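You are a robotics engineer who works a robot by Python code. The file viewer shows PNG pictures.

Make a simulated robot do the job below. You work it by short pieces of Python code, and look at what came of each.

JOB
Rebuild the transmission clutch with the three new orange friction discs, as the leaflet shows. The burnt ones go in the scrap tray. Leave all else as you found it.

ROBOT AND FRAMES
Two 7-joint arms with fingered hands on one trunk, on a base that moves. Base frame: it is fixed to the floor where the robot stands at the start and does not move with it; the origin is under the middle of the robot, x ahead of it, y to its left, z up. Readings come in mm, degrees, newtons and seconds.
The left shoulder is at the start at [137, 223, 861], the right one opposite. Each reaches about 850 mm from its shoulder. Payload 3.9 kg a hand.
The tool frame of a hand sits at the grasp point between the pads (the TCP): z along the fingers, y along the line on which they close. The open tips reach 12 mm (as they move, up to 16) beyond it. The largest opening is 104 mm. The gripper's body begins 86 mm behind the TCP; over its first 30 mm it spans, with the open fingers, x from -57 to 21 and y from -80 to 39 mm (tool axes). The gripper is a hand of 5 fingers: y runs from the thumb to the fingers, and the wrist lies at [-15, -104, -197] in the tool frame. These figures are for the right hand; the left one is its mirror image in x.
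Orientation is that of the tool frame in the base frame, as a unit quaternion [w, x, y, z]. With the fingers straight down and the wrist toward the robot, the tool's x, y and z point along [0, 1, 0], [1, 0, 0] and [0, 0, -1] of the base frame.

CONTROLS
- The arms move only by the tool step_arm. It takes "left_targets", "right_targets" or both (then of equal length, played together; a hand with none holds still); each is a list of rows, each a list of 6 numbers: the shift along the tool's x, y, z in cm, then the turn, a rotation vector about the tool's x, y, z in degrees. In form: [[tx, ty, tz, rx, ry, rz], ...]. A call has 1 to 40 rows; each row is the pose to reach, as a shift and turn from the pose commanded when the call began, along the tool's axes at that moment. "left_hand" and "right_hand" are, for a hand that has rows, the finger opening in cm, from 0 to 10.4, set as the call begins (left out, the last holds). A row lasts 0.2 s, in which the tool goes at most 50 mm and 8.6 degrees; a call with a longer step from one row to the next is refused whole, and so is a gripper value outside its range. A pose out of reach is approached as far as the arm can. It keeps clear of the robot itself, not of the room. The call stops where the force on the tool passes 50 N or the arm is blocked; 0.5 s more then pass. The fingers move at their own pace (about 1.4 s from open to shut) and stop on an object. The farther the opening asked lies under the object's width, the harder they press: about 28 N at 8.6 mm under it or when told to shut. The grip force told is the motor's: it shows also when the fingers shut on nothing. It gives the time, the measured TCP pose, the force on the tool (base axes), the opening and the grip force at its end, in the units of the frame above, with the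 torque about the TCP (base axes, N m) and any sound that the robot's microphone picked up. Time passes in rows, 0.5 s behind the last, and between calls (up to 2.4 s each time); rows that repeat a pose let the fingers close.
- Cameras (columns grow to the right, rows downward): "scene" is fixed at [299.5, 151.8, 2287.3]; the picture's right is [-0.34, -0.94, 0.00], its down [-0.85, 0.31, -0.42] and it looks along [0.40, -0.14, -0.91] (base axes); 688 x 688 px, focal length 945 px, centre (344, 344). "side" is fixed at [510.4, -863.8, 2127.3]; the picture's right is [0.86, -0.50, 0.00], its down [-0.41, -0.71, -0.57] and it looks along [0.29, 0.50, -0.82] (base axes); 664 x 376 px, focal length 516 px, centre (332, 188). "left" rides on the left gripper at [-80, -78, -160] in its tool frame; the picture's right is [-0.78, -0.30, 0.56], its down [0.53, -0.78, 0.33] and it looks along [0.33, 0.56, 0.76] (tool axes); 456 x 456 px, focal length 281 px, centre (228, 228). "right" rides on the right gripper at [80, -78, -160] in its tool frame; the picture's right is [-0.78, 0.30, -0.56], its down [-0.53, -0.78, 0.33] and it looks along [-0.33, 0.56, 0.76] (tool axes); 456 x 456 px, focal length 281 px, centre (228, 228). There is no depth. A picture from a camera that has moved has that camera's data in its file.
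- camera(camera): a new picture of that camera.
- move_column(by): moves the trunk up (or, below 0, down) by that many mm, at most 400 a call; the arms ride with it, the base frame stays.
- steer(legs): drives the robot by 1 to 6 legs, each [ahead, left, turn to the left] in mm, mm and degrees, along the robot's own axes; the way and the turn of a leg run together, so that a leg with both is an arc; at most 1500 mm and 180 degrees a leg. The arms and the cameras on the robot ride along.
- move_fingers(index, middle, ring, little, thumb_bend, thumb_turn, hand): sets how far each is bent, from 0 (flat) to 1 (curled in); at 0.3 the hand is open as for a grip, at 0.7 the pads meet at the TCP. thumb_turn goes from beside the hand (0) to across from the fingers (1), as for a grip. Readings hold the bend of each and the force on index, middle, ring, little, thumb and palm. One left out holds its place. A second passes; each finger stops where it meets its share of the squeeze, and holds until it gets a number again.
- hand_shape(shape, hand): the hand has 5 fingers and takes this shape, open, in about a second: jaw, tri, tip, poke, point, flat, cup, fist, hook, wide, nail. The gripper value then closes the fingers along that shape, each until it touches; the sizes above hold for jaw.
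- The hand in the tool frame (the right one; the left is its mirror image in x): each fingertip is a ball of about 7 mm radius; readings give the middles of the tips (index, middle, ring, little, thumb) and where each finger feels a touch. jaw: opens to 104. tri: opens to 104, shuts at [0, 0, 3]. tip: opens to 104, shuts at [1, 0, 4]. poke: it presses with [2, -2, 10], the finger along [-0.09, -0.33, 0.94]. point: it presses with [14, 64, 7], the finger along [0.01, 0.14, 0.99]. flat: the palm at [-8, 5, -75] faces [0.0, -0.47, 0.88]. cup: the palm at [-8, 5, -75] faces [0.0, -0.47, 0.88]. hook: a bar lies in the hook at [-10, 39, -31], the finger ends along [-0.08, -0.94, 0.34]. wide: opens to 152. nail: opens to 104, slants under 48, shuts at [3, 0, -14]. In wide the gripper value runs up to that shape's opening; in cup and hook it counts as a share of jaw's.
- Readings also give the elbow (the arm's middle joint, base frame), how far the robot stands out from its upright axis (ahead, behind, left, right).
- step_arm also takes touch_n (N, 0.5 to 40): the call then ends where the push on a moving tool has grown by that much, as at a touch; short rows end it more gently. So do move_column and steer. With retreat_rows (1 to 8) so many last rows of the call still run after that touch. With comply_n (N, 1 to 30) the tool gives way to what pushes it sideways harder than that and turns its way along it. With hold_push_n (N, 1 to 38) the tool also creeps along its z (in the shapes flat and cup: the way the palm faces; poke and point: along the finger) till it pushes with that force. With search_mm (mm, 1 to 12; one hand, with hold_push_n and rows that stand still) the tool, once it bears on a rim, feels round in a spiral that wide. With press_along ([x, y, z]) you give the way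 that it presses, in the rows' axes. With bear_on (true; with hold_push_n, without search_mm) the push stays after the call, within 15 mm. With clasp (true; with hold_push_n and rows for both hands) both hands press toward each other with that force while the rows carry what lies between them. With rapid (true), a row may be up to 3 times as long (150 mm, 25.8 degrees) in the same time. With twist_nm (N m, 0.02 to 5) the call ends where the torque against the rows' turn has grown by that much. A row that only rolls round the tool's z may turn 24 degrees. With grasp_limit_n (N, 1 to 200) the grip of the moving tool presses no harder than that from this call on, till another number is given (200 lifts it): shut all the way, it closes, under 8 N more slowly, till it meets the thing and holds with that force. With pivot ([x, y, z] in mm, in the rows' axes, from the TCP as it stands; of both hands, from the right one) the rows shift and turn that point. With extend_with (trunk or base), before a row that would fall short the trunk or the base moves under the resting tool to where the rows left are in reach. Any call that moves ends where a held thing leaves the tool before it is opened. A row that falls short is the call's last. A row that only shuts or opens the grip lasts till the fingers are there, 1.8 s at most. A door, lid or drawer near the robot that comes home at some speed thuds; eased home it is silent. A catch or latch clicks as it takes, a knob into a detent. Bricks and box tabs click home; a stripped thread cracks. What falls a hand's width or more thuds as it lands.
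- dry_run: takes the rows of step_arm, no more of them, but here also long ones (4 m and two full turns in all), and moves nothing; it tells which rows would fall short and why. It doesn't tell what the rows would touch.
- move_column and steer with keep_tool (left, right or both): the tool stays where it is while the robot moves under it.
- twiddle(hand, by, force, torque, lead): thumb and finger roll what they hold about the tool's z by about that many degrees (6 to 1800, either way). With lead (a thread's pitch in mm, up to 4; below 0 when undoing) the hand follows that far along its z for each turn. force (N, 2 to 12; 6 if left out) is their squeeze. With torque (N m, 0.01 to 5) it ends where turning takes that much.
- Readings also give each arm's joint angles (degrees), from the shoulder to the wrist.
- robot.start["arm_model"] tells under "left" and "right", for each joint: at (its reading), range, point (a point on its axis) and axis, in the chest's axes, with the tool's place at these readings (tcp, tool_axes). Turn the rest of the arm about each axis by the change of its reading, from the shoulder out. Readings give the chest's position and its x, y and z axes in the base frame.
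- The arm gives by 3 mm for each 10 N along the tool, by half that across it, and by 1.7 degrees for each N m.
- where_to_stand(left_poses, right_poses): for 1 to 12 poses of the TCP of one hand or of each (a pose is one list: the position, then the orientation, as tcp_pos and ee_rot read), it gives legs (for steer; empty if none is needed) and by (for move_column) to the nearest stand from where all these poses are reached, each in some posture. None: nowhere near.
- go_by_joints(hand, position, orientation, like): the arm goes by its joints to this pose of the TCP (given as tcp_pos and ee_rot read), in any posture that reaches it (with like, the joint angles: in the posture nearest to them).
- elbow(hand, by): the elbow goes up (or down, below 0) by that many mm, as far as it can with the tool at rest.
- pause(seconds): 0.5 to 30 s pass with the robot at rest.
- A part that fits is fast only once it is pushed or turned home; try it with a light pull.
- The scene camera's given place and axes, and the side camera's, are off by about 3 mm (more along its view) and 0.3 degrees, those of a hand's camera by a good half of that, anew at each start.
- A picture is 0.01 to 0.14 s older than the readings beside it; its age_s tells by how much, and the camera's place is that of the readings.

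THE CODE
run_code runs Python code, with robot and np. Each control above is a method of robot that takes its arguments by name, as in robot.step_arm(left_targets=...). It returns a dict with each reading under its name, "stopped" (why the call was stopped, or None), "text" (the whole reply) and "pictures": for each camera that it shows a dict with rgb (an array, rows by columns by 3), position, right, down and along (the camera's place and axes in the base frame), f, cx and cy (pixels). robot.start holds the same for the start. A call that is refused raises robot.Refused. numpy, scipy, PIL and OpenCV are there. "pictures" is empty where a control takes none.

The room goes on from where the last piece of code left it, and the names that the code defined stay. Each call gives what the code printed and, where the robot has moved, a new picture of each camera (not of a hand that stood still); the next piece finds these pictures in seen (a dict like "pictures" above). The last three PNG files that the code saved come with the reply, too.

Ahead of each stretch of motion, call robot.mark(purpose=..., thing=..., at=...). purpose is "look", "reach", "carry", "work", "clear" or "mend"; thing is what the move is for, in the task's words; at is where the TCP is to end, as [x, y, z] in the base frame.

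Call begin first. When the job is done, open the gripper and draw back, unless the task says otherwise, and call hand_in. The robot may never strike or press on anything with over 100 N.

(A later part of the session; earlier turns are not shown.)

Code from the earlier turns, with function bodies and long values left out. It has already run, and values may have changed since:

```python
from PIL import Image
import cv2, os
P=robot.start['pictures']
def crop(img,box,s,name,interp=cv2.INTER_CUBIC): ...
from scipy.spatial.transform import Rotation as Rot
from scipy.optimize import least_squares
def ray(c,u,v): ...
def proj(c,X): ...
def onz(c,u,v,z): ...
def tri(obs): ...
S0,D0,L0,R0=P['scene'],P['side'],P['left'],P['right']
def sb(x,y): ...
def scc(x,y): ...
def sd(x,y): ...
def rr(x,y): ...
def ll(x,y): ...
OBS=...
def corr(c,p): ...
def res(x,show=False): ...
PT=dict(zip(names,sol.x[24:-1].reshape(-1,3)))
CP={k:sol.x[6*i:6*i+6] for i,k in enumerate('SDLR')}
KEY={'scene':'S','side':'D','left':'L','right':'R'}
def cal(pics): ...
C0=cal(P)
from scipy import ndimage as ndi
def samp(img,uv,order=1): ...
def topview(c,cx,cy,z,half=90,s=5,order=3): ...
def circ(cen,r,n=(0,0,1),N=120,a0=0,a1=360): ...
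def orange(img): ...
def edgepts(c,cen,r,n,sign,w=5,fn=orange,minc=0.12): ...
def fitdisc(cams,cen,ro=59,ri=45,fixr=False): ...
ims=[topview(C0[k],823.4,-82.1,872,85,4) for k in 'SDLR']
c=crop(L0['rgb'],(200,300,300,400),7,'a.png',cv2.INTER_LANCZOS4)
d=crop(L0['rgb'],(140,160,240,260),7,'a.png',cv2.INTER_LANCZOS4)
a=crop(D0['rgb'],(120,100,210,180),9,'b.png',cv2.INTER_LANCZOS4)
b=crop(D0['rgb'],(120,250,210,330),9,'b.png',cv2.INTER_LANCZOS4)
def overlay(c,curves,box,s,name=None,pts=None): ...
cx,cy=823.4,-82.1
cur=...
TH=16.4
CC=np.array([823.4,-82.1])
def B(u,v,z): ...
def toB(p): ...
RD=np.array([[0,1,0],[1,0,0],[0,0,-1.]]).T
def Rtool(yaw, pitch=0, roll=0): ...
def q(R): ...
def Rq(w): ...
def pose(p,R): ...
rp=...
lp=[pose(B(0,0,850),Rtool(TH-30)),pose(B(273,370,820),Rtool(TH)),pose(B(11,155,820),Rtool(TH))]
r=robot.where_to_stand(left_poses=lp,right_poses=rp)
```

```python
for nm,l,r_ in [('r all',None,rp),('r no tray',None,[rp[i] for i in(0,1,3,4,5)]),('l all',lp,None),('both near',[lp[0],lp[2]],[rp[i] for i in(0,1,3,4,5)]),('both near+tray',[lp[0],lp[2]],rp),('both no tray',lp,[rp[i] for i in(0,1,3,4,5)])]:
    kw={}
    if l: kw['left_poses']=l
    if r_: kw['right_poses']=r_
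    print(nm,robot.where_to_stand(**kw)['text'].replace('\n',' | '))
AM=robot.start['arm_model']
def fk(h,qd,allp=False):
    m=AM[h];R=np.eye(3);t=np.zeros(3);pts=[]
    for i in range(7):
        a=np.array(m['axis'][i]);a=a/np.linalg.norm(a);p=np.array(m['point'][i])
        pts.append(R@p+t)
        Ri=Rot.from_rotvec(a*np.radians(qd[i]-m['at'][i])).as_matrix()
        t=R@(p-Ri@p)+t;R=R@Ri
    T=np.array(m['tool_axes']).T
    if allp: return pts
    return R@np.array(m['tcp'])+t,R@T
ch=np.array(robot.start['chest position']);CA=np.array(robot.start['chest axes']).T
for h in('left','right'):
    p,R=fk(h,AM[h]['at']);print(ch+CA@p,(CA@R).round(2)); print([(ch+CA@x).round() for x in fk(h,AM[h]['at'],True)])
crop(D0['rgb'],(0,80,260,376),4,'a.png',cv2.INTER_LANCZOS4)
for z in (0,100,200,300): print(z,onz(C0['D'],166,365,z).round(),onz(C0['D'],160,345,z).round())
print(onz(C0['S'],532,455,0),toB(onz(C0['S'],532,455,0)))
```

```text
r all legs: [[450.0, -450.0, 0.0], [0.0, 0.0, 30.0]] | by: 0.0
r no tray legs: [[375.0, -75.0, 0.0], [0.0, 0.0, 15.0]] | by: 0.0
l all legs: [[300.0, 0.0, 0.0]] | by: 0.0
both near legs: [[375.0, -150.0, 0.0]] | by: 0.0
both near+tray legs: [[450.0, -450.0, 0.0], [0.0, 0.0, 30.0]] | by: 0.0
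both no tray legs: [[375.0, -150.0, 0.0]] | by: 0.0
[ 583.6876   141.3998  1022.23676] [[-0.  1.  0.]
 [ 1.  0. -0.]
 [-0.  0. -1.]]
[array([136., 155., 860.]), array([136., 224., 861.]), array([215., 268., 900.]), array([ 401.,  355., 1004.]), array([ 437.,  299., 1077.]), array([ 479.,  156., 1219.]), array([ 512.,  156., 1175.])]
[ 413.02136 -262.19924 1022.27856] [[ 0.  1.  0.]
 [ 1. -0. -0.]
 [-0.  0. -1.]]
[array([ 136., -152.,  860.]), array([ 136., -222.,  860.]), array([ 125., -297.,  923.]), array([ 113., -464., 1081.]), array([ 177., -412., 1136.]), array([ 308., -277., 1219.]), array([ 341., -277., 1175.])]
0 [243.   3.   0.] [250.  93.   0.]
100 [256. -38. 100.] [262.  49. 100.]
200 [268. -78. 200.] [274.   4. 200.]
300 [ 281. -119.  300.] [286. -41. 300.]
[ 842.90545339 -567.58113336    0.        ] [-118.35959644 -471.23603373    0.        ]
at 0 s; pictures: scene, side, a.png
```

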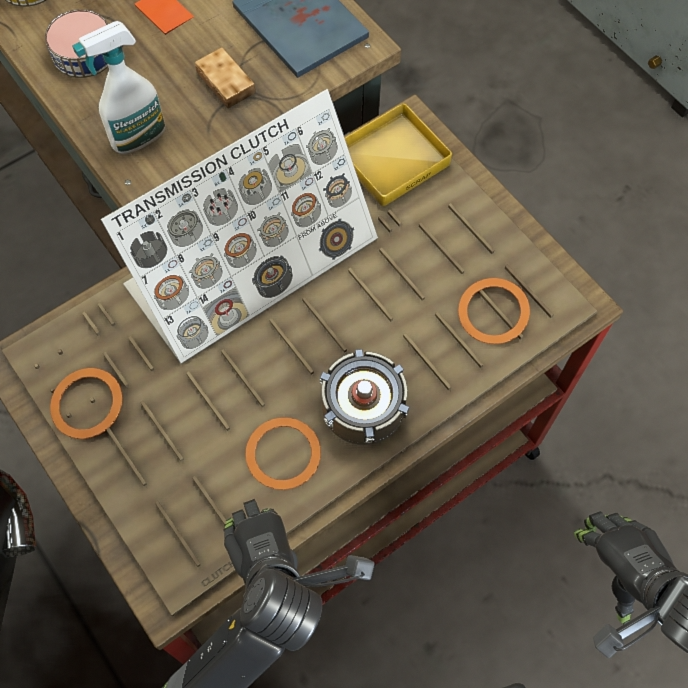

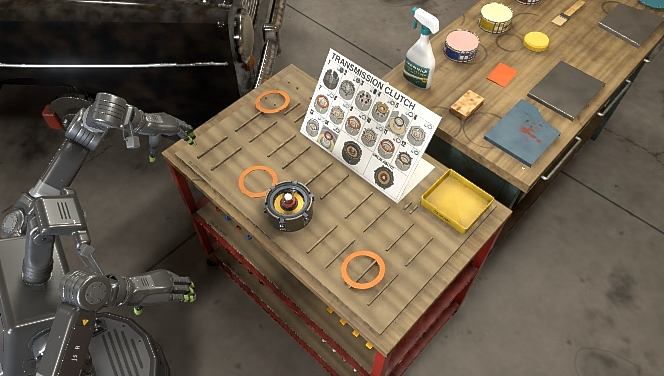

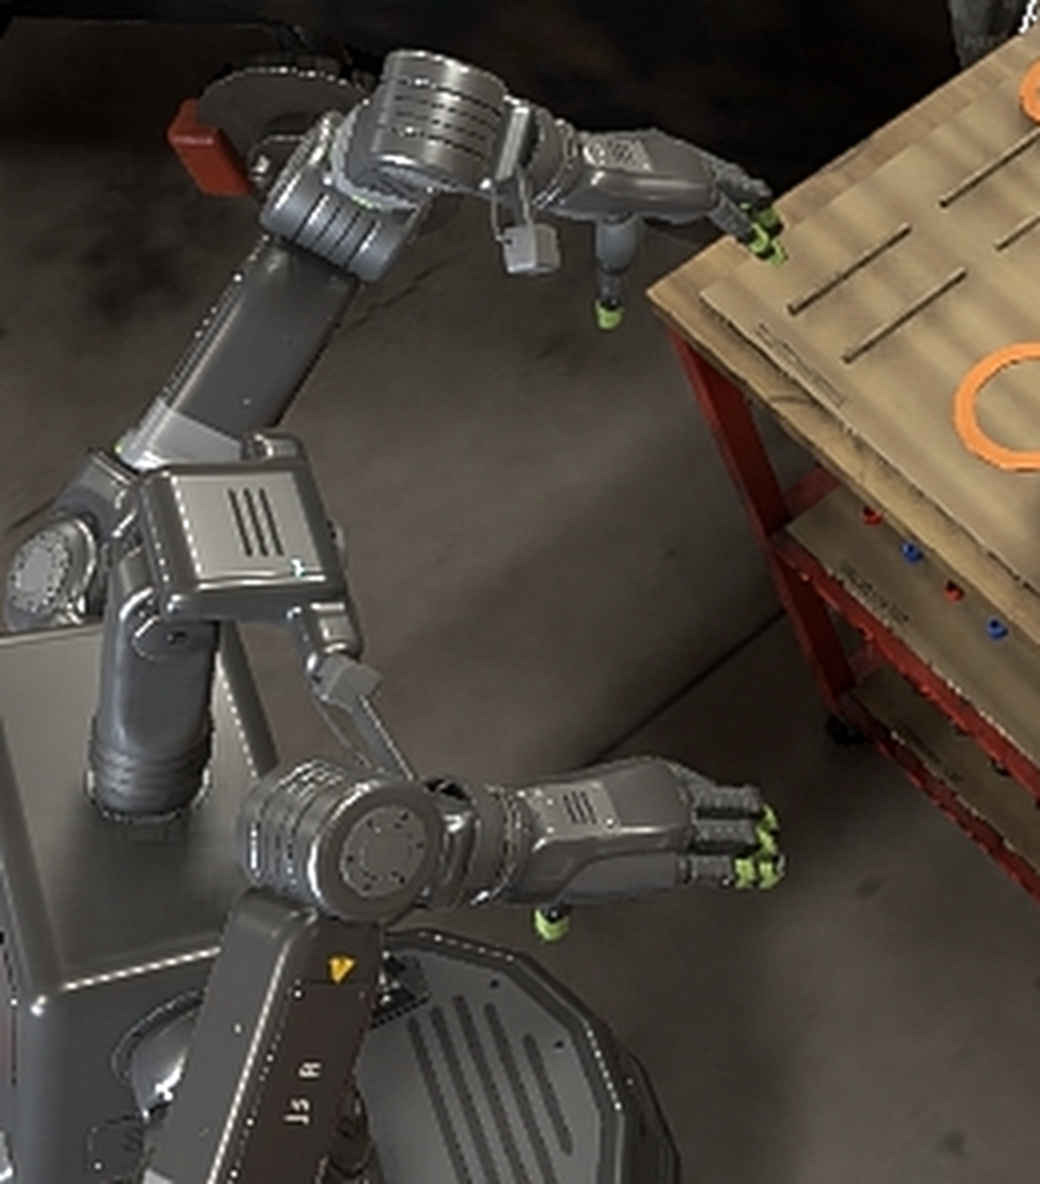

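```python
ST=dict(robot.start)
def upd(r):
    global ST
    for k,v in r.items():
        if k!='pictures': ST[k]=v
    return r
def brief(r,hands=('left','right'),extra=()):
    print('t',r.get('clock'),'stopped:',r.get('stopped'))
    for h in hands:
        if h+'_tcp_pos' in r:
            print(' ',h,'B',toB(r[h+'_tcp_pos']).round(1),'F',r.get(h+'_contact_force'),'M',r.get(h+'_moment'),'w',r.get(h+'_grip_width'),'g',r.get(h+'_finger_force'),'q',r.get(h+'_joint angles'))
            for e in extra: print('   ',e,r.get(h+'_'+e))
robot.mark(purpose='reach',thing='transmission clutch',at=[417.5,-264.5,1021.6])
r=upd(robot.move_column(by=250,keep_tool='both'))
print(r['text'])
```

```text
clock: 4.5
left_tcp_pos: [587.0, 139.2, 1019.9]
left_ee_rot: [-0.001, 0.707, 0.708, 0.0]
left_contact_force: [0.6, -0.5, -0.7]
left_moment: [-0.01, 0.0, 0.01]
left_grip_width: 103.6
left_finger_force: 0.1
left_shape: jaw
left_bend: [0.3, 0.3, 0.3, 0.3, 0.3, 0.97]
left_finger forces: [0.1, 0.0, 0.0, 0.0, 0.0, 0.0]
left_fingertips: [[-6.6, 57.8, 3.1], [11.0, 59.1, 4.1], [28.0, 58.8, 0.4], [42.4, 56.6, -19.2], [-0.4, -58.3, 1.9]]
left_joint angles: [91.4, 34.5, -77.2, 92.0, 58.5, -81.3, 56.4]
left_elbow: [305.6, 389.0, 1157.5]
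right_tcp_pos: [417.3, -264.1, 1019.8]
right_ee_rot: [-0.002, 0.707, 0.707, -0.001]
right_contact_force: [-0.5, 0.1, 0.2]
right_moment: [-0.04, 0.02, 0.04]
right_grip_width: 103.5
right_finger_force: 0.0
right_shape: jaw
right_bend: [0.3, 0.3, 0.3, 0.3, 0.3, 0.97]
right_finger forces: [0.1, 0.0, 0.1, 0.0, 0.0, 0.1]
right_fingertips: [[5.8, 58.5, 2.7], [-11.1, 59.5, 4.1], [-27.8, 59.8, -0.1], [-43.1, 57.2, -18.8], [0.3, -58.7, 2.3]]
right_joint angles: [-18.1, 129.8, 19.4, 130.9, 75.1, -43.5, 74.3]
right_elbow: [121.2, -469.9, 1354.4]
trunk travel left (down, up): [-275.0, 116.0]
robot x, y, heading: [-5.4, -0.2, 0.1]
stands out: [664.0, 381.0, 465.0, 551.0]
chest position: [-15.4, -1.8, 1160.2]
chest axes: [[0.9987, 0.0, -0.0515], [0.0, 1.0, 0.0006], [0.0515, -0.0006, 0.9987]]
at 4 s; pictures: scene, side
```

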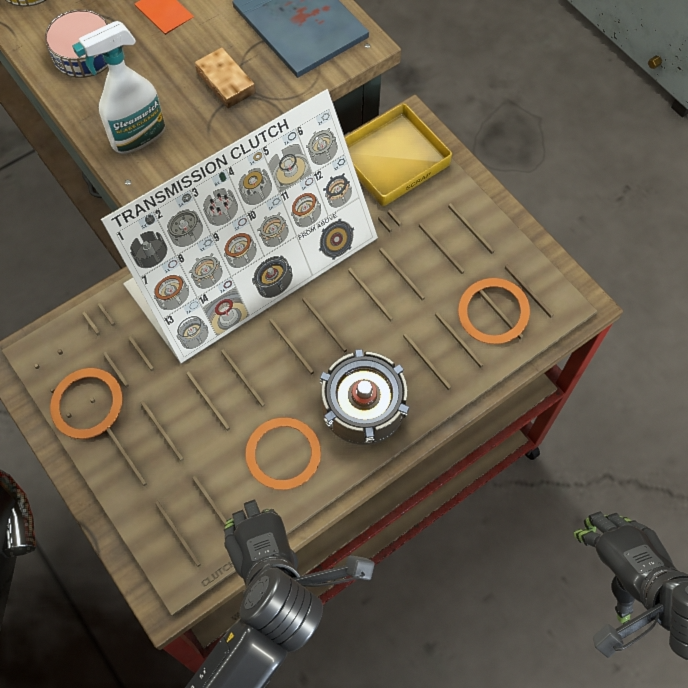

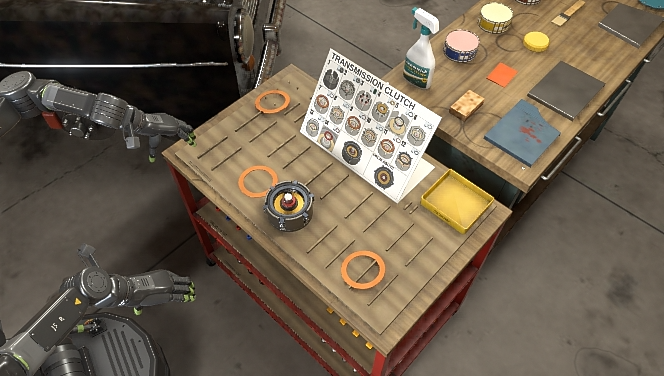

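```python
def ik(h,p,R,ch,CA,q0):
    lim=np.array(AM[h]['range']);pt=CA.T@(np.array(p)-ch);Rt=CA.T@R.as_matrix()
    mid=lim.mean(1);hw=(lim[:,1]-lim[:,0])/2
    def f(x):
        a,b=fk(h,x);return np.r_[(a-pt),np.degrees(Rot.from_matrix(b@Rt.T).as_rotvec())*3,((x-mid)/hw)**3*1.0]
    s=least_squares(f,np.clip(q0,lim[:,0]+1,lim[:,1]-1),bounds=(lim[:,0],lim[:,1]),max_nfev=60)
    return s.x,np.linalg.norm(s.fun[:6]),np.min(np.minimum(s.x-lim[:,0],lim[:,1]-s.x))
def chest(u,v,x,z,pitch,head=TH):
    Rz=Rot.from_euler('z',head,degrees=True)
    return B(u,v,0)+Rz.apply([x,0,z]),(Rz*Rot.from_euler('y',pitch,degrees=True)).as_matrix()
T=[('right','clutch+30',B(0,0,850),Rtool(TH+30)),('right','clutch-30',B(0,0,850),Rtool(TH-30)),('right','clutch+90',B(0,0,850),Rtool(TH+90)),('right','near slot',B(-46,-27,850),Rtool(TH+30)),('right','tray',B(367,-347,850),Rtool(TH)),('right','tray near',B(314,-347,850),Rtool(TH)),('right','discB',B(5,-288,820),Rtool(TH+15)),('right','F34',B(0,-170,820),Rtool(TH+30)),('right','M78',B(160,-170,820),Rtool(TH+30)),('right','M56',B(160,0,820),Rtool(TH+30)),('right','discA',B(11,155,820),Rtool(TH+30)),
('left','clutch-30',B(0,0,850),Rtool(TH-30)),('left','clutch-90',B(0,0,850),Rtool(TH-90)),('left','discC',B(273,370,820),Rtool(TH+10)),('left','discC near',B(225,350,820),Rtool(TH+20)),('left','discA',B(11,155,820),Rtool(TH-10))]
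for cfg in [(-455,-70,-15,1160,3),(-455,-70,45,1040,14)]:
    ch,CA=chest(*cfg);print(cfg)
    for h,n,p,R in T:
        x,e,m=ik(h,p,R,ch,CA,np.array([80,35,-60 if h=='left' else 60,90,50,-60,50.]) if h=='left' else np.array([30,70,30,100,75,-43,74.]))
        print('  ',h,n,x.round(),round(e,1),round(m))
```

```text
(-455, -70, -15, 1160, 3)
   right clutch+30 [ 63.  15. -76. 101.  34. -77.  51.] 0.0 38
   right clutch-30 [  43.  -12.  -54.   87.  -13. -115.   76.] 0.0 0
   right clutch+90 [ 68.  16. -75.  83.  84. -62. -31.] 0.0 39
   right near slot [ 52.  18. -68. 113.  28. -85.  48.] 0.0 30
   right tray [ 78.   7. -38.   7.  39. -33.  -2.] 55.6 5
   right tray near [ 81.   9. -76.   7.  78. -39.  -2.] 17.1 5
   right discB [ 38.  53. -49. 115.  39. -66.  38.] 0.0 29
   right F34 [ 40.  36. -51. 113.  36. -72.  27.] 0.0 31
   right M78 [ 54.  20. -46.  72.  44. -64.   4.] 0.0 43
   right M56 [ 71.   3. -77.  56.  50. -53.  27.] 0.0 26
   right discA [ 69. -12. -87.  68.  35. -66.  57.] 0.0 11
   left clutch-30 [ 64.  39. -77. 114.  42. -67.  46.] 0.0 30
   left clutch-90 [ 64.  36. -69.  93.  92. -66. -43.] 0.0 49
   left discC [ 77.  22. -53.   7.  63. -39.  -8.] 15.0 5
   left discC near [ 66.  35. -55.  45.  44. -54.  29.] 0.0 43
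   left discA [ 51.  57. -66. 115.  38. -62.  51.] 0.0 29
(-455, -70, 45, 1040, 14)
   right clutch+30 [109.  17. -92. 116.  59. -75.  74.] 0.0 28
   right clutch-30 [ 126.   -5. -106.  101.   82.  -94.  133.] 0.0 18
   right clutch+90 [ 95.  21. -76. 101.  91. -66. -12.] 0.0 43
   right near slot [112.  20. -94. 127.  59. -78.  82.] 0.0 17
   right tray [102.   9. -42.   7.  45. -56.  -4.] 6.0 5
   right tray near [ 95.  29. -64.  50.  58. -66.  19.] 0.0 48
   right discB [ 85.  69. -72. 134.  57. -71.  53.] 0.0 10
   right F34 [ 94.  50. -82. 131.  56. -72.  55.] 0.0 13
   right M78 [ 90.  37. -73.  95.  63. -66.  28.] 0.0 49
   right M56 [ 97.  12. -82.  81.  58. -67.  43.] 0.0 35
   right discA [103. -11. -91.  86.  54. -75.  72.] 0.0 12
   left clutch-30 [103.  44. -85. 130.  61. -74.  60.] 0.0 14
   left clutch-90 [ 91.  43. -71. 111. 100. -69. -26.] 0.0 33
   left discC [ 82.  40. -41.  53.  48. -69.  11.] 0.0 46
   left discC near [ 87.  53. -65.  75.  54. -69.  41.] 0.0 46
   left discA [ 88.  68. -75. 133.  55. -73.  58.] 0.0 11
at 4 s; pictures: none, as the robot has not moved
```

```python
C=cal(seen)
cur=[]
for z in (100,200,300):
    cur.append(np.array([[x,y,z] for x in (250,300) for y in np.linspace(-350,350,71)]))
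overlay(C['D'],cur,(0,230,260,376),5,'a.png')
crop(C['S']['rgb'],(400,600,688,688),4,'b.png')
r_=robot.camera(camera='right');c=cal(r_['pictures'])['R'];crop(c['rgb'],(0,0,456,456),2,'c.png');
```

```text
at 4 s; pictures: a.png, b.png, c.png
```

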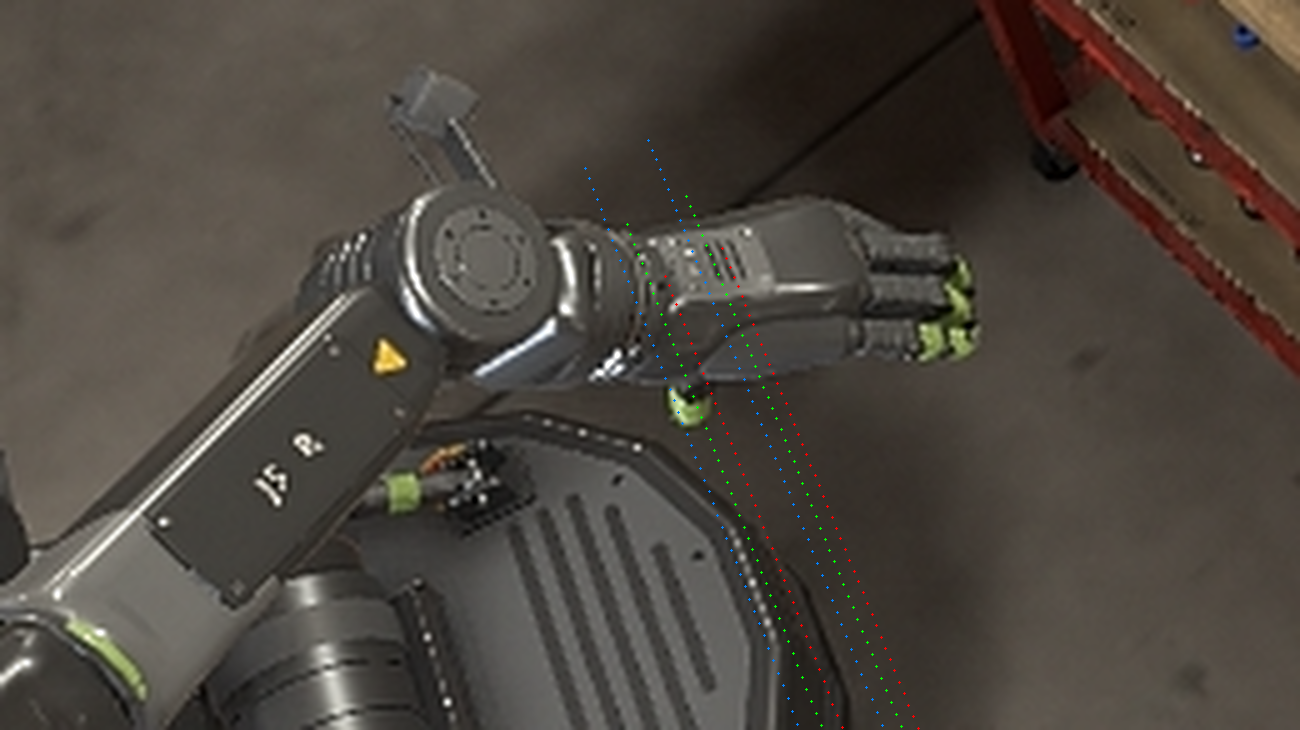

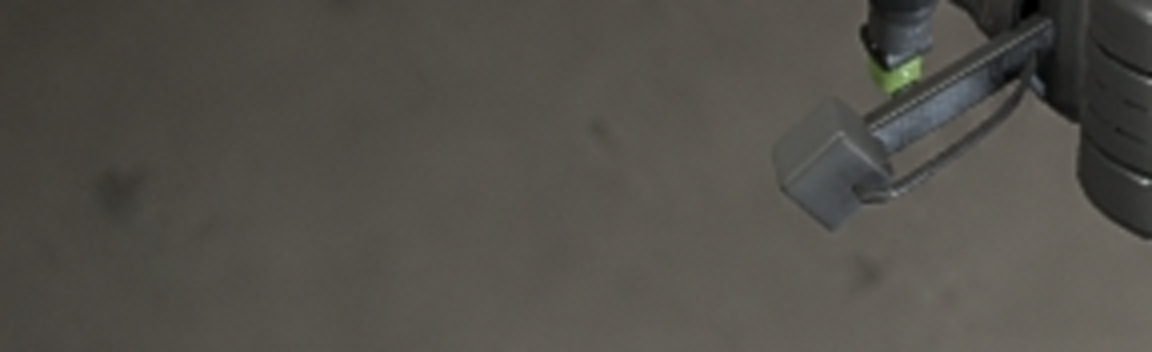

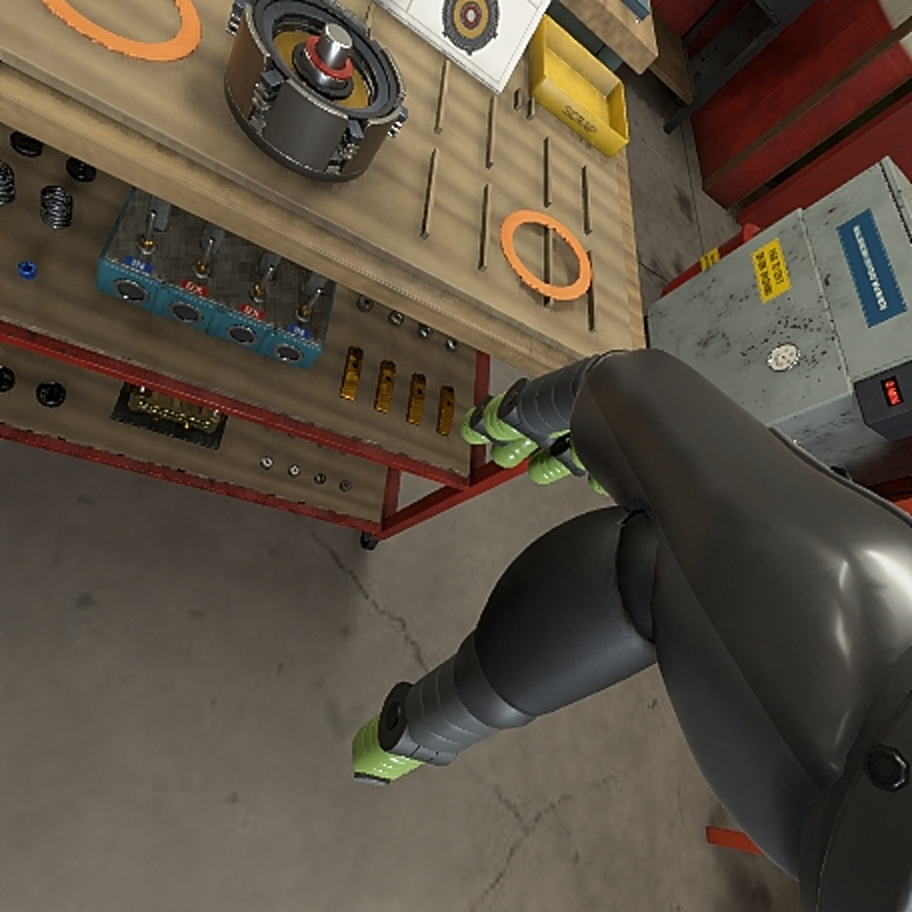

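```python
x,y,hd=ST['robot x, y, heading']
tgt=B(-452,-80,0)[:2];dth=TH-hd
d=Rot.from_euler('z',-(hd+dth/2),degrees=True).apply(np.r_[tgt-[x,y],0])[:2]/np.sinc(dth/360)
print(d,dth)
robot.mark(purpose='reach',thing='transmission clutch',at=list(B(-30,-344,1020)))
r=upd(robot.steer(legs=[[float(d[0]),float(d[1]),float(dth)]]))
brief(r);print(r['robot x, y, heading'],toB(r['robot x, y, heading']),r['chest position'])
```

```text
[ 373.63600626 -344.40925808] 16.299999999999997
t 7.9 stopped: None
  left B [ 144.5   62.8 1020.4] F [-0.3, -0.7, 1.0] M [0.01, 0.01, 0.0] w 103.6 g 0.0 q [91.5, 34.4, -77.2, 91.8, 58.5, -81.4, 56.2]
  right B [ -23.8 -341.4 1020.1] F [0.3, -0.7, 0.9] M [-0.02, 0.03, 0.0] w 103.5 g 0.0 q [-18.1, 129.8, 19.4, 130.9, 75.2, -43.6, 74.2]
[421.2, -285.2, 16.8] [-443.17963044  -81.27893429   16.8       ] [406.7, -288.5, 1160.0]
at 8 s; pictures: scene, right, left, side
```

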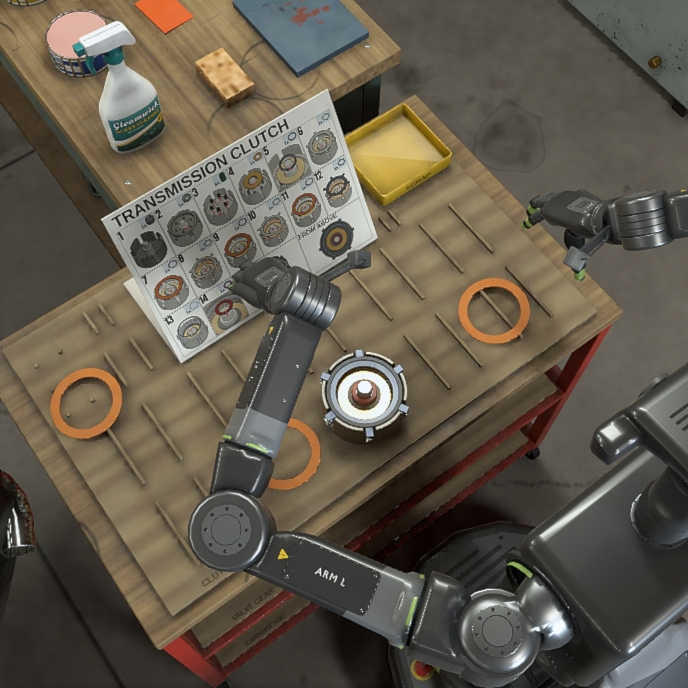

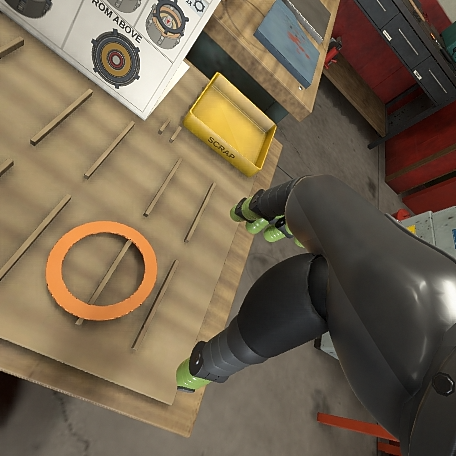

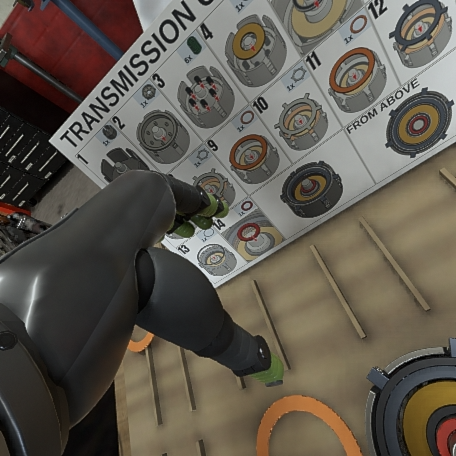

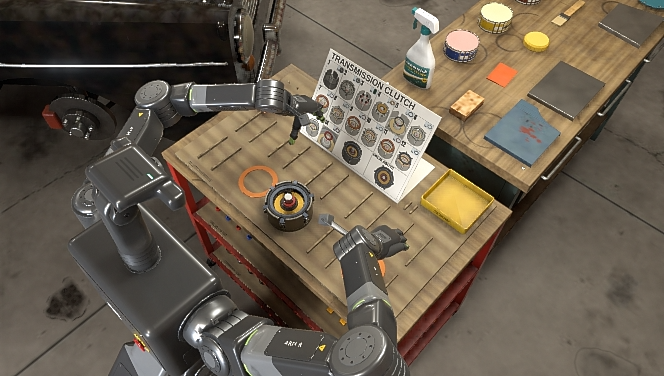

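```python
C1=cal(seen)
crop(C1['L']['rgb'],(180,0,456,276),5,'a.png',cv2.INTER_LANCZOS4)
def railpts():
    out=[]
    for u0,vs in((0,(365,295,-135,-205,-295,-365)),(160,(365,295,205,135,35,-35,-135,-205,-295,-365))):
        for v in vs:
            out+= [B(u0+du,v,818.7) for du in(-60,60)]
    return np.array(out)
overlay(C1['L'],[railpts(),circ((cx,cy,878),69),circ((cx,cy,875.5),56),circ((cx,cy,873),45),circ((cx,cy,877),20),circ((cx,cy,858),42)],(230,200,456,456),5,'b.png')
overlay(C1['R'],[railpts()],(0,60,290,380),4,'c.png');
```

```text
at 8 s; pictures: a.png, b.png, c.png
```

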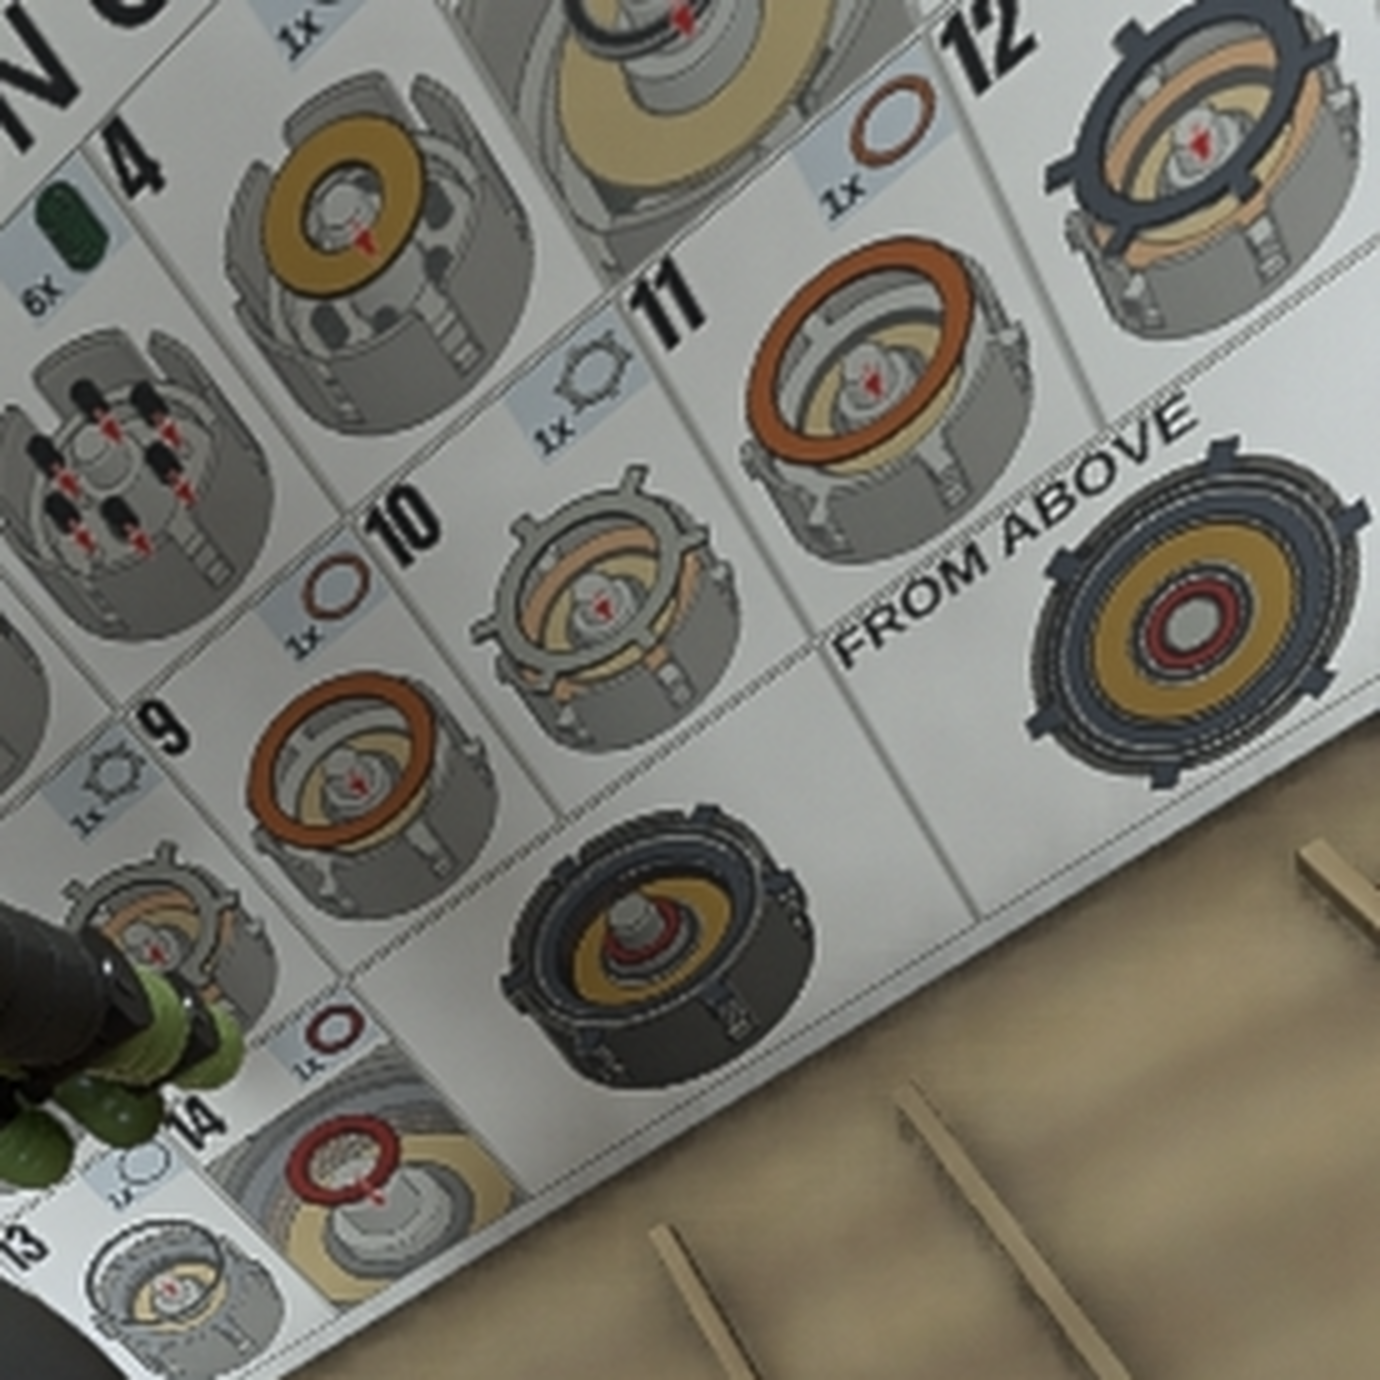

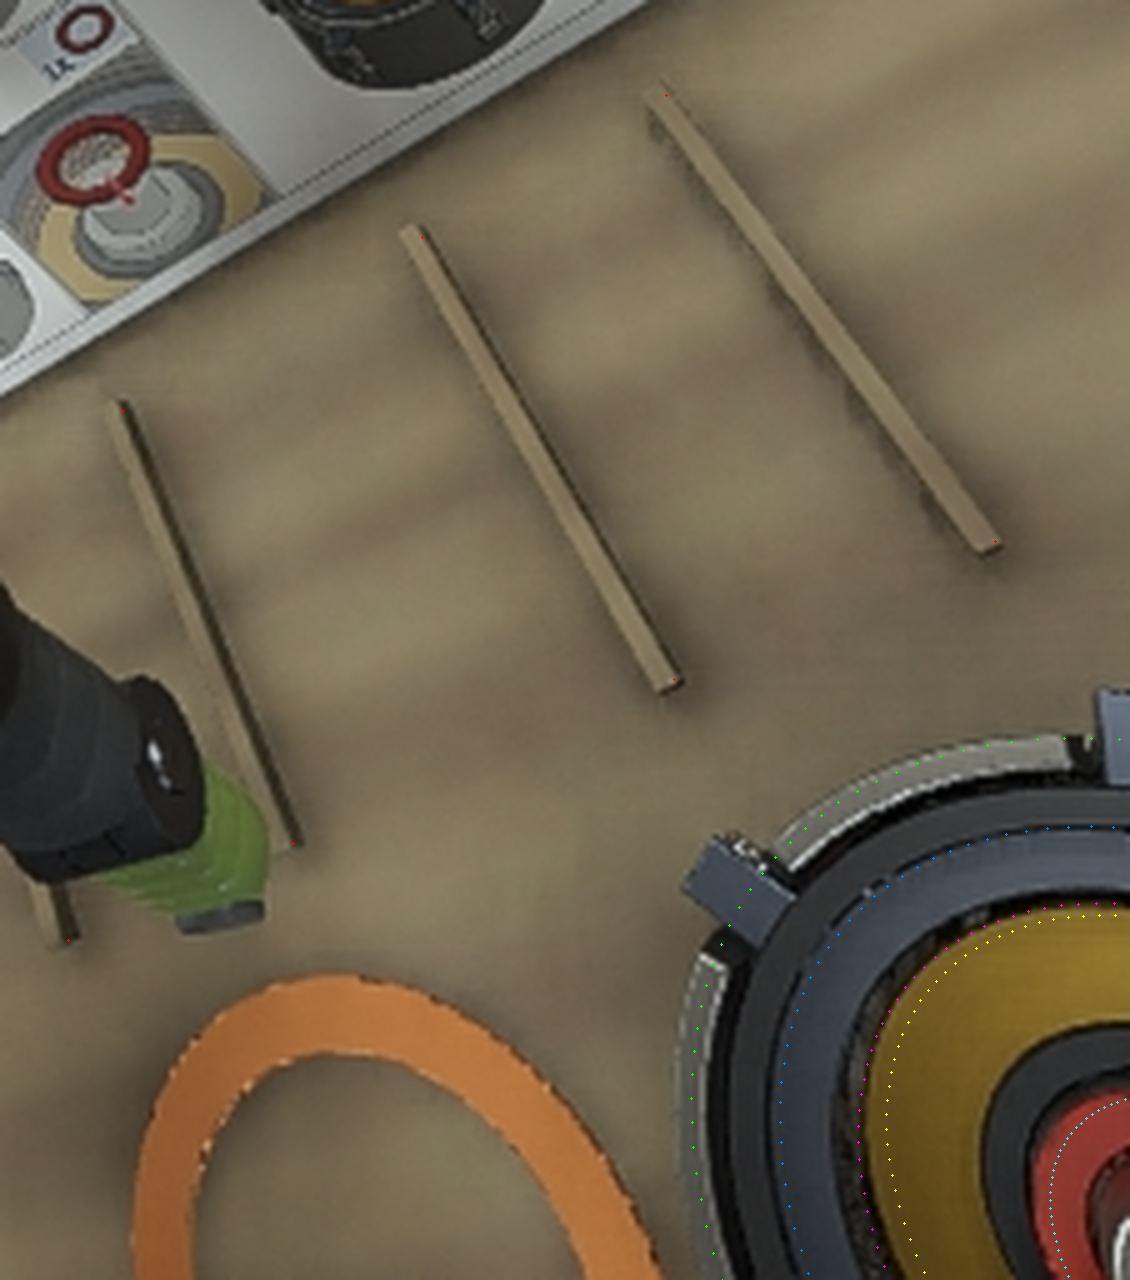

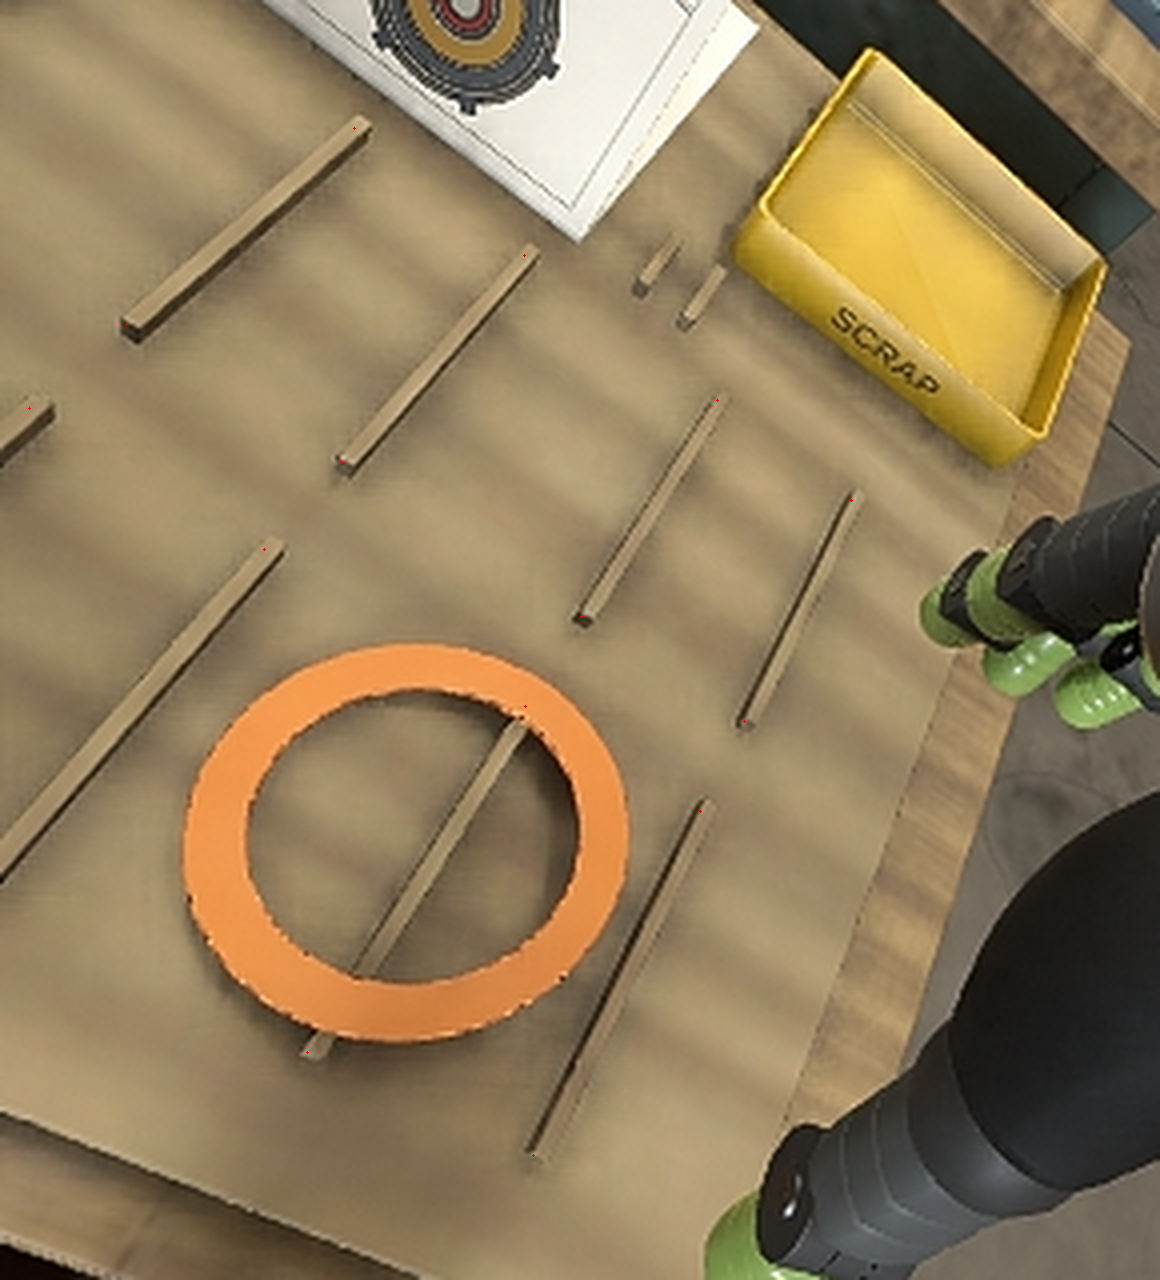

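```python
VIEWS={'S':('S',S0),'D':('D',D0),'L':('L',L0),'R':('R',R0),'L1':('L',seen['left']),'R1':('R',seen['right'])}
def add(view,off,s,d):
    for n,(x,y) in d.items(): OBS.setdefault(n,[]).append((view,off[0]+x/s,off[1]+y/s))
add('L1',(230,200),5,dict(M6f=(655,85),M6n=(988,545),M5f=(409,229),M5n=(667,684),M4f=(113,404),M4n=(288,847),M3n=(58,944)))
add('R1',(0,60),4,dict(M7f=(362,119),M7n=(129,323),M8f=(532,246),M8n=(343,461),M9f=(722,396),M9n=(582,615),M10f=(857,492),M10n=(744,720),F6f=(707,801),F6n=(537,1156),F5n=(313,1053),F4f=(275,540),F3f=(39,397),lfBR=(580,241),trayNL=(760,208),trayNR=(1043,437),trayFR=(1106,266),trayFL=(872,48)))
OBS['trayFL'].append(sd(1203,478))
OBS['trayNL']=[o for o in OBS['trayNL'] if o[0]!='R']
def BA(show=True):
    global CP,PT,VP
    names=list(OBS);hv=[v for v in VIEWS if VIEWS[v][0] in 'LR']
    X0=np.array([tri([(corr(VIEWS[k][1],CP[VIEWS[k][0]]),u,v) for k,u,v in OBS[n]])[0] for n in names])
    nv=len(hv)
    def res(x,show=False):
        cp={k:x[6*i:6*i+6] for i,k in enumerate('SDLR')}
        vp={v:x[24+6*i:30+6*i] for i,v in enumerate(hv)}
        cams={v:corr(c,cp[k]+vp.get(v,0)) for v,(k,c) in VIEWS.items()}
        X=x[24+6*nv:-1].reshape(-1,3);r=[]
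        for n,Xi in zip(names,X):
            for k,u,v in OBS[n]:
                e=proj(cams[k],Xi)[0]-[u,v]; r+=list(e/0.5)
                if show and np.abs(e).max()>1: print(n,k,e.round(1))
            if n[0] in 'FM': r.append((Xi[2]-x[-1])/0.3)
        for k in 'SDLR':
            s=1 if k in 'SD' else .55
            r+=list(cp[k][:3]/(np.array([3,3,6])*s))+list(cp[k][3:]/(.3*s))
        for v in hv: r+=list(vp[v][:3]/.3)+list(vp[v][3:]/.08)
        return np.array(r)
    s=least_squares(res,np.r_[np.concatenate([CP[k] for k in 'SDLR']),np.zeros(6*nv),X0.ravel(),818],loss='soft_l1',max_nfev=25)
    res(s.x,show)
    CP={k:s.x[6*i:6*i+6] for i,k in enumerate('SDLR')};PT=dict(zip(names,s.x[24+6*nv:-1].reshape(-1,3)))
    print(s.x[:24+6*nv].reshape(-1,6).round(2),s.x[-1])
BA()
for n in PT: print(n,toB(PT[n]).round(1),end='; ')
print(seen['left']['position'],np.array(ST['left_tcp_pos'])+Rq(ST['left_ee_rot']).apply([-80,-78,-160]))
```

```text
F4f D [ 0.5 -1.2]
F6f D [ 0.2 -1.4]
M8n D [-1.1  0.3]
trayNL D [ 0.1 -1.8]
trayFR R [-1.1 -0.2]
[[-0.17  1.03 -3.23 -0.    0.32 -0.15]
 [-1.01 -0.59 -3.24  0.15  0.21 -0.19]
 [-0.01  0.77  0.61 -0.05 -0.02  0.26]
 [ 0.62 -0.4   3.48  0.37  0.08 -0.12]
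 [-0.13 -0.   -0.04  0.   -0.08  0.05]
 [ 0.1  -0.02 -0.01  0.04  0.06  0.02]
 [ 0.13  0.02  0.05 -0.01  0.07 -0.01]
 [-0.08  0.    0.03 -0.   -0.04 -0.05]] 820.3079542286922
F1n [-59.9 364.9 820.3]; F1f [ 60.7 364.3 820.3]; F2n [-59.5 294.2 820.3]; F2f [ 60.4 295.5 820.3]; F3n [ -58.4 -134.5  820.3]; F3f [  63.8 -134.4  820.2]; F4n [ -58.4 -205.2  820.3]; F4f [  64.1 -204.8  820.3]; F5n [ -57.7 -295.4  820.3]; F6n [ -58.3 -364.8  820.3]; F6f [  64.3 -364.3  820.3]; M1n [100.1 365.  820.3]; M2n [100.9 295.3 820.3]; M2f [220.2 294.8 820.3]; M3n [100.2 205.8 820.3]; M3f [221.4 204.8 820.3]; M4n [100.5 135.3 820.4]; M4f [222.6 135.4 820.4]; M5n [100.4  35.7 820.4]; M5f [223.3  36.4 820.3]; M6n [100.7 -34.3 820.3]; M6f [223.5 -34.1 820.3]; M7n [ 100.9 -134.9  820.2]; M7f [ 224.3 -134.1  820.4]; M8n [ 101.  -204.6  820.3]; M8f [ 224.  -204.5  820.4]; M9n [ 101.4 -294.2  820.4]; M9f [ 223.1 -294.3  820.3]; M10n [ 101.4 -363.9  820.3]; M10f [ 224.5 -364.5  820.3]; shaft [1.800e+00 4.000e-01 8.964e+02]; lfBL [246.6 205.4 815.3]; lfBR [ 248.  -215.3  816. ]; lfTL [ 398.7  206.1 1078. ]; lfTR [ 397.  -213.3 1080.2]; trayNL [ 298.1 -264.8  846.2]; trayNR [ 298.2 -423.9  848.8]; trayFR [ 440.5 -425.   849. ]; trayFL [ 445.2 -264.1  845.9]; [ 894.   -79.7 1181.2] [ 893.51394758  -80.38438947 1180.54801556]
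at 8 s; pictures: none, as the robot has not moved
```

```python
from scipy.spatial.transform import Slerp
CC=PT['shaft'][:2].copy(); print(CC)
CMD={}
def meas(h): return np.array(ST[h+'_tcp_pos'],float),Rq(ST[h+'_ee_rot'])
def cur(h): return CMD.get(h) or meas(h)
def dense(start,wps,blend=25):
    ps=[start[0]]+[np.array(w[0],float) for w in wps];Rs=[start[1]]+[w[1] for w in wps]
    L=[max(np.linalg.norm(ps[i+1]-ps[i]),np.degrees((Rs[i+1]*Rs[i].inv()).magnitude())*5.5,1e-3) for i in range(len(wps))]
    s=np.r_[0,np.cumsum(L)];sl=Slerp(s,Rot.concatenate(Rs));ps=np.array(ps)
    def at(t):
        t=min(max(t,0),s[-1])
        w=min(blend,t,s[-1]-t);tt=np.clip(t+np.linspace(-w,w,9),0,s[-1])
        return np.array([np.interp(tt,s,ps[:,k]).mean() for k in range(3)]),sl(tt).mean()
    return at,s[-1]
def torow(start,p,R):
    return [float(a) for a in np.r_[start[1].inv().apply(p-start[0])/10,np.degrees((start[1].inv()*R).as_rotvec())]]
def plan(paths,step=35,ease=True,blend=25,n=None):
    D={h:dense(cur(h),w,blend) for h,w in paths.items()}
    Lm=max(d[1] for d in D.values())
    if n is None: n=int(np.ceil(Lm/step*(1.25 if ease else 1)))
    n=max(n,1)
    t=np.arange(1,n+1)/n
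    if ease:
        a=.2;t=np.where(t<a,t*t/(2*a),np.where(t>1-a,1-a-(1-t)**2/(2*a),t-a/2))/(1-a)
    return {h:[torow(cur(h),*D[h][0](x*D[h][1])) for x in t] for h in paths}
LAST={}
def go(paths,step=35,ease=True,blend=25,n=None,hold=0,dry=False,show=True,extra=(),**kw):
    rows=plan(paths,step,ease,blend,n)
    args={h+'_targets':rw+[rw[-1]]*hold for h,rw in rows.items()}
    if dry:
        print(robot.dry_run(**args)['text']);return
    r=upd(robot.step_arm(**args,**kw))
    for h in paths:
        if r['stopped'] is None and not any(k in kw for k in('hold_push_n','comply_n')): CMD[h]=(np.array(paths[h][-1][0],float),paths[h][-1][1])
        else: CMD.pop(h,None)
        if show:
            p,R=meas(h);print(h,'err',(p-paths[h][-1][0]).round(1),np.degrees((R*paths[h][-1][1].inv()).as_rotvec()).round(1))
    if show: brief(r,list(paths),extra)
    snd=[l for l in r['text'].split('\n') if 'sound' in l or 'heard' in l]
    if snd: print(snd)
    LAST['r']=r
    return r
def RB(yaw,pitch=0,roll=0): return Rtool(TH+yaw,pitch,roll)
paths={'left':[(B(0,0,935),RB(-30))],'right':[(B(-110,-175,935),RB(30))]}
go(paths,dry=True)
robot.mark(purpose='reach',thing='red washer',at=list(B(0,0,935)))
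r=upd(robot.hand_shape(shape='nail',hand='left'));brief(r,['left'],('bend','fingertips'))
r=go(paths,left_hand=4.8,extra=('bend','fingertips'));print(r['pictures'].keys())
```

```text
[825.03112965 -81.2084331 ]
every row is in reach
left fingertips at the last pose, as now bent (base frame): [[878.0, -100.0, 933.0], [882.0, -84.0, 932.0], [887.0, -68.0, 936.0], [888.0, -52.0, 955.0], [765.0, -67.0, 934.0]]
right fingertips at the last pose, as now bent (base frame): [[802.0, -234.0, 934.0], [815.0, -245.0, 933.0], [828.0, -256.0, 937.0], [837.0, -268.0, 956.0], [726.0, -322.0, 935.0]]
t 8.8 stopped: None
  left B [ 140.2   63.2 1021. ] F [0.1, -0.5, -0.3] M [-0.02, -0.01, -0.02] w 103.3 g 0.0 q [91.5, 34.5, -77.2, 91.9, 58.5, -81.4, 56.3]
    bend [0.31, 0.9, 0.92, 0.92, 0.3, 0.97]
    fingertips [[-1.0, 58.2, 2.8], [9.7, -4.5, -42.3], [25.3, -7.7, -49.5], [37.0, -8.1, -55.1], [-0.4, -58.3, 1.9]]
left err [0.8 0.6 0.9] [ 0.   0.2 -0. ]
right err [-0.2 -1.3 -1.3] [-0.2  0.4 -0.3]
t 11.6 stopped: None
  left B [9.000e-01 4.000e-01 9.359e+02] F [0.3, 0.4, 1.0] M [-0.01, 0.01, 0.01] w 48.3 g 0.1 q [81.3, 42.8, -80.8, 120.1, 55.8, -70.0, 49.5]
    bend [0.6, 0.93, 0.95, 0.96, 0.38, 1.0]
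    fingertips [[-1.6, 30.6, -13.8], [8.9, -4.0, -46.8], [24.5, -7.4, -55.2], [37.5, -8.0, -61.7], [-1.2, -32.2, -14.4]]
  right B [-110.6 -176.1  933.7] F [0.8, -0.2, -0.1] M [0.02, 0.01, 0.02] w 103.5 g 0.1 q [-51.0, 142.2, 44.8, 143.5, 45.2, -48.4, 94.2]
    bend [0.3, 0.3, 0.3, 0.3, 0.3, 0.97]
    fingertips [[5.8, 58.5, 2.7], [-11.1, 59.5, 4.1], [-27.8, 59.8, -0.1], [-43.1, 57.2, -18.8], [0.3, -58.7, 2.3]]
dict_keys([])
at 12 s; pictures: scene, right, left, side
```

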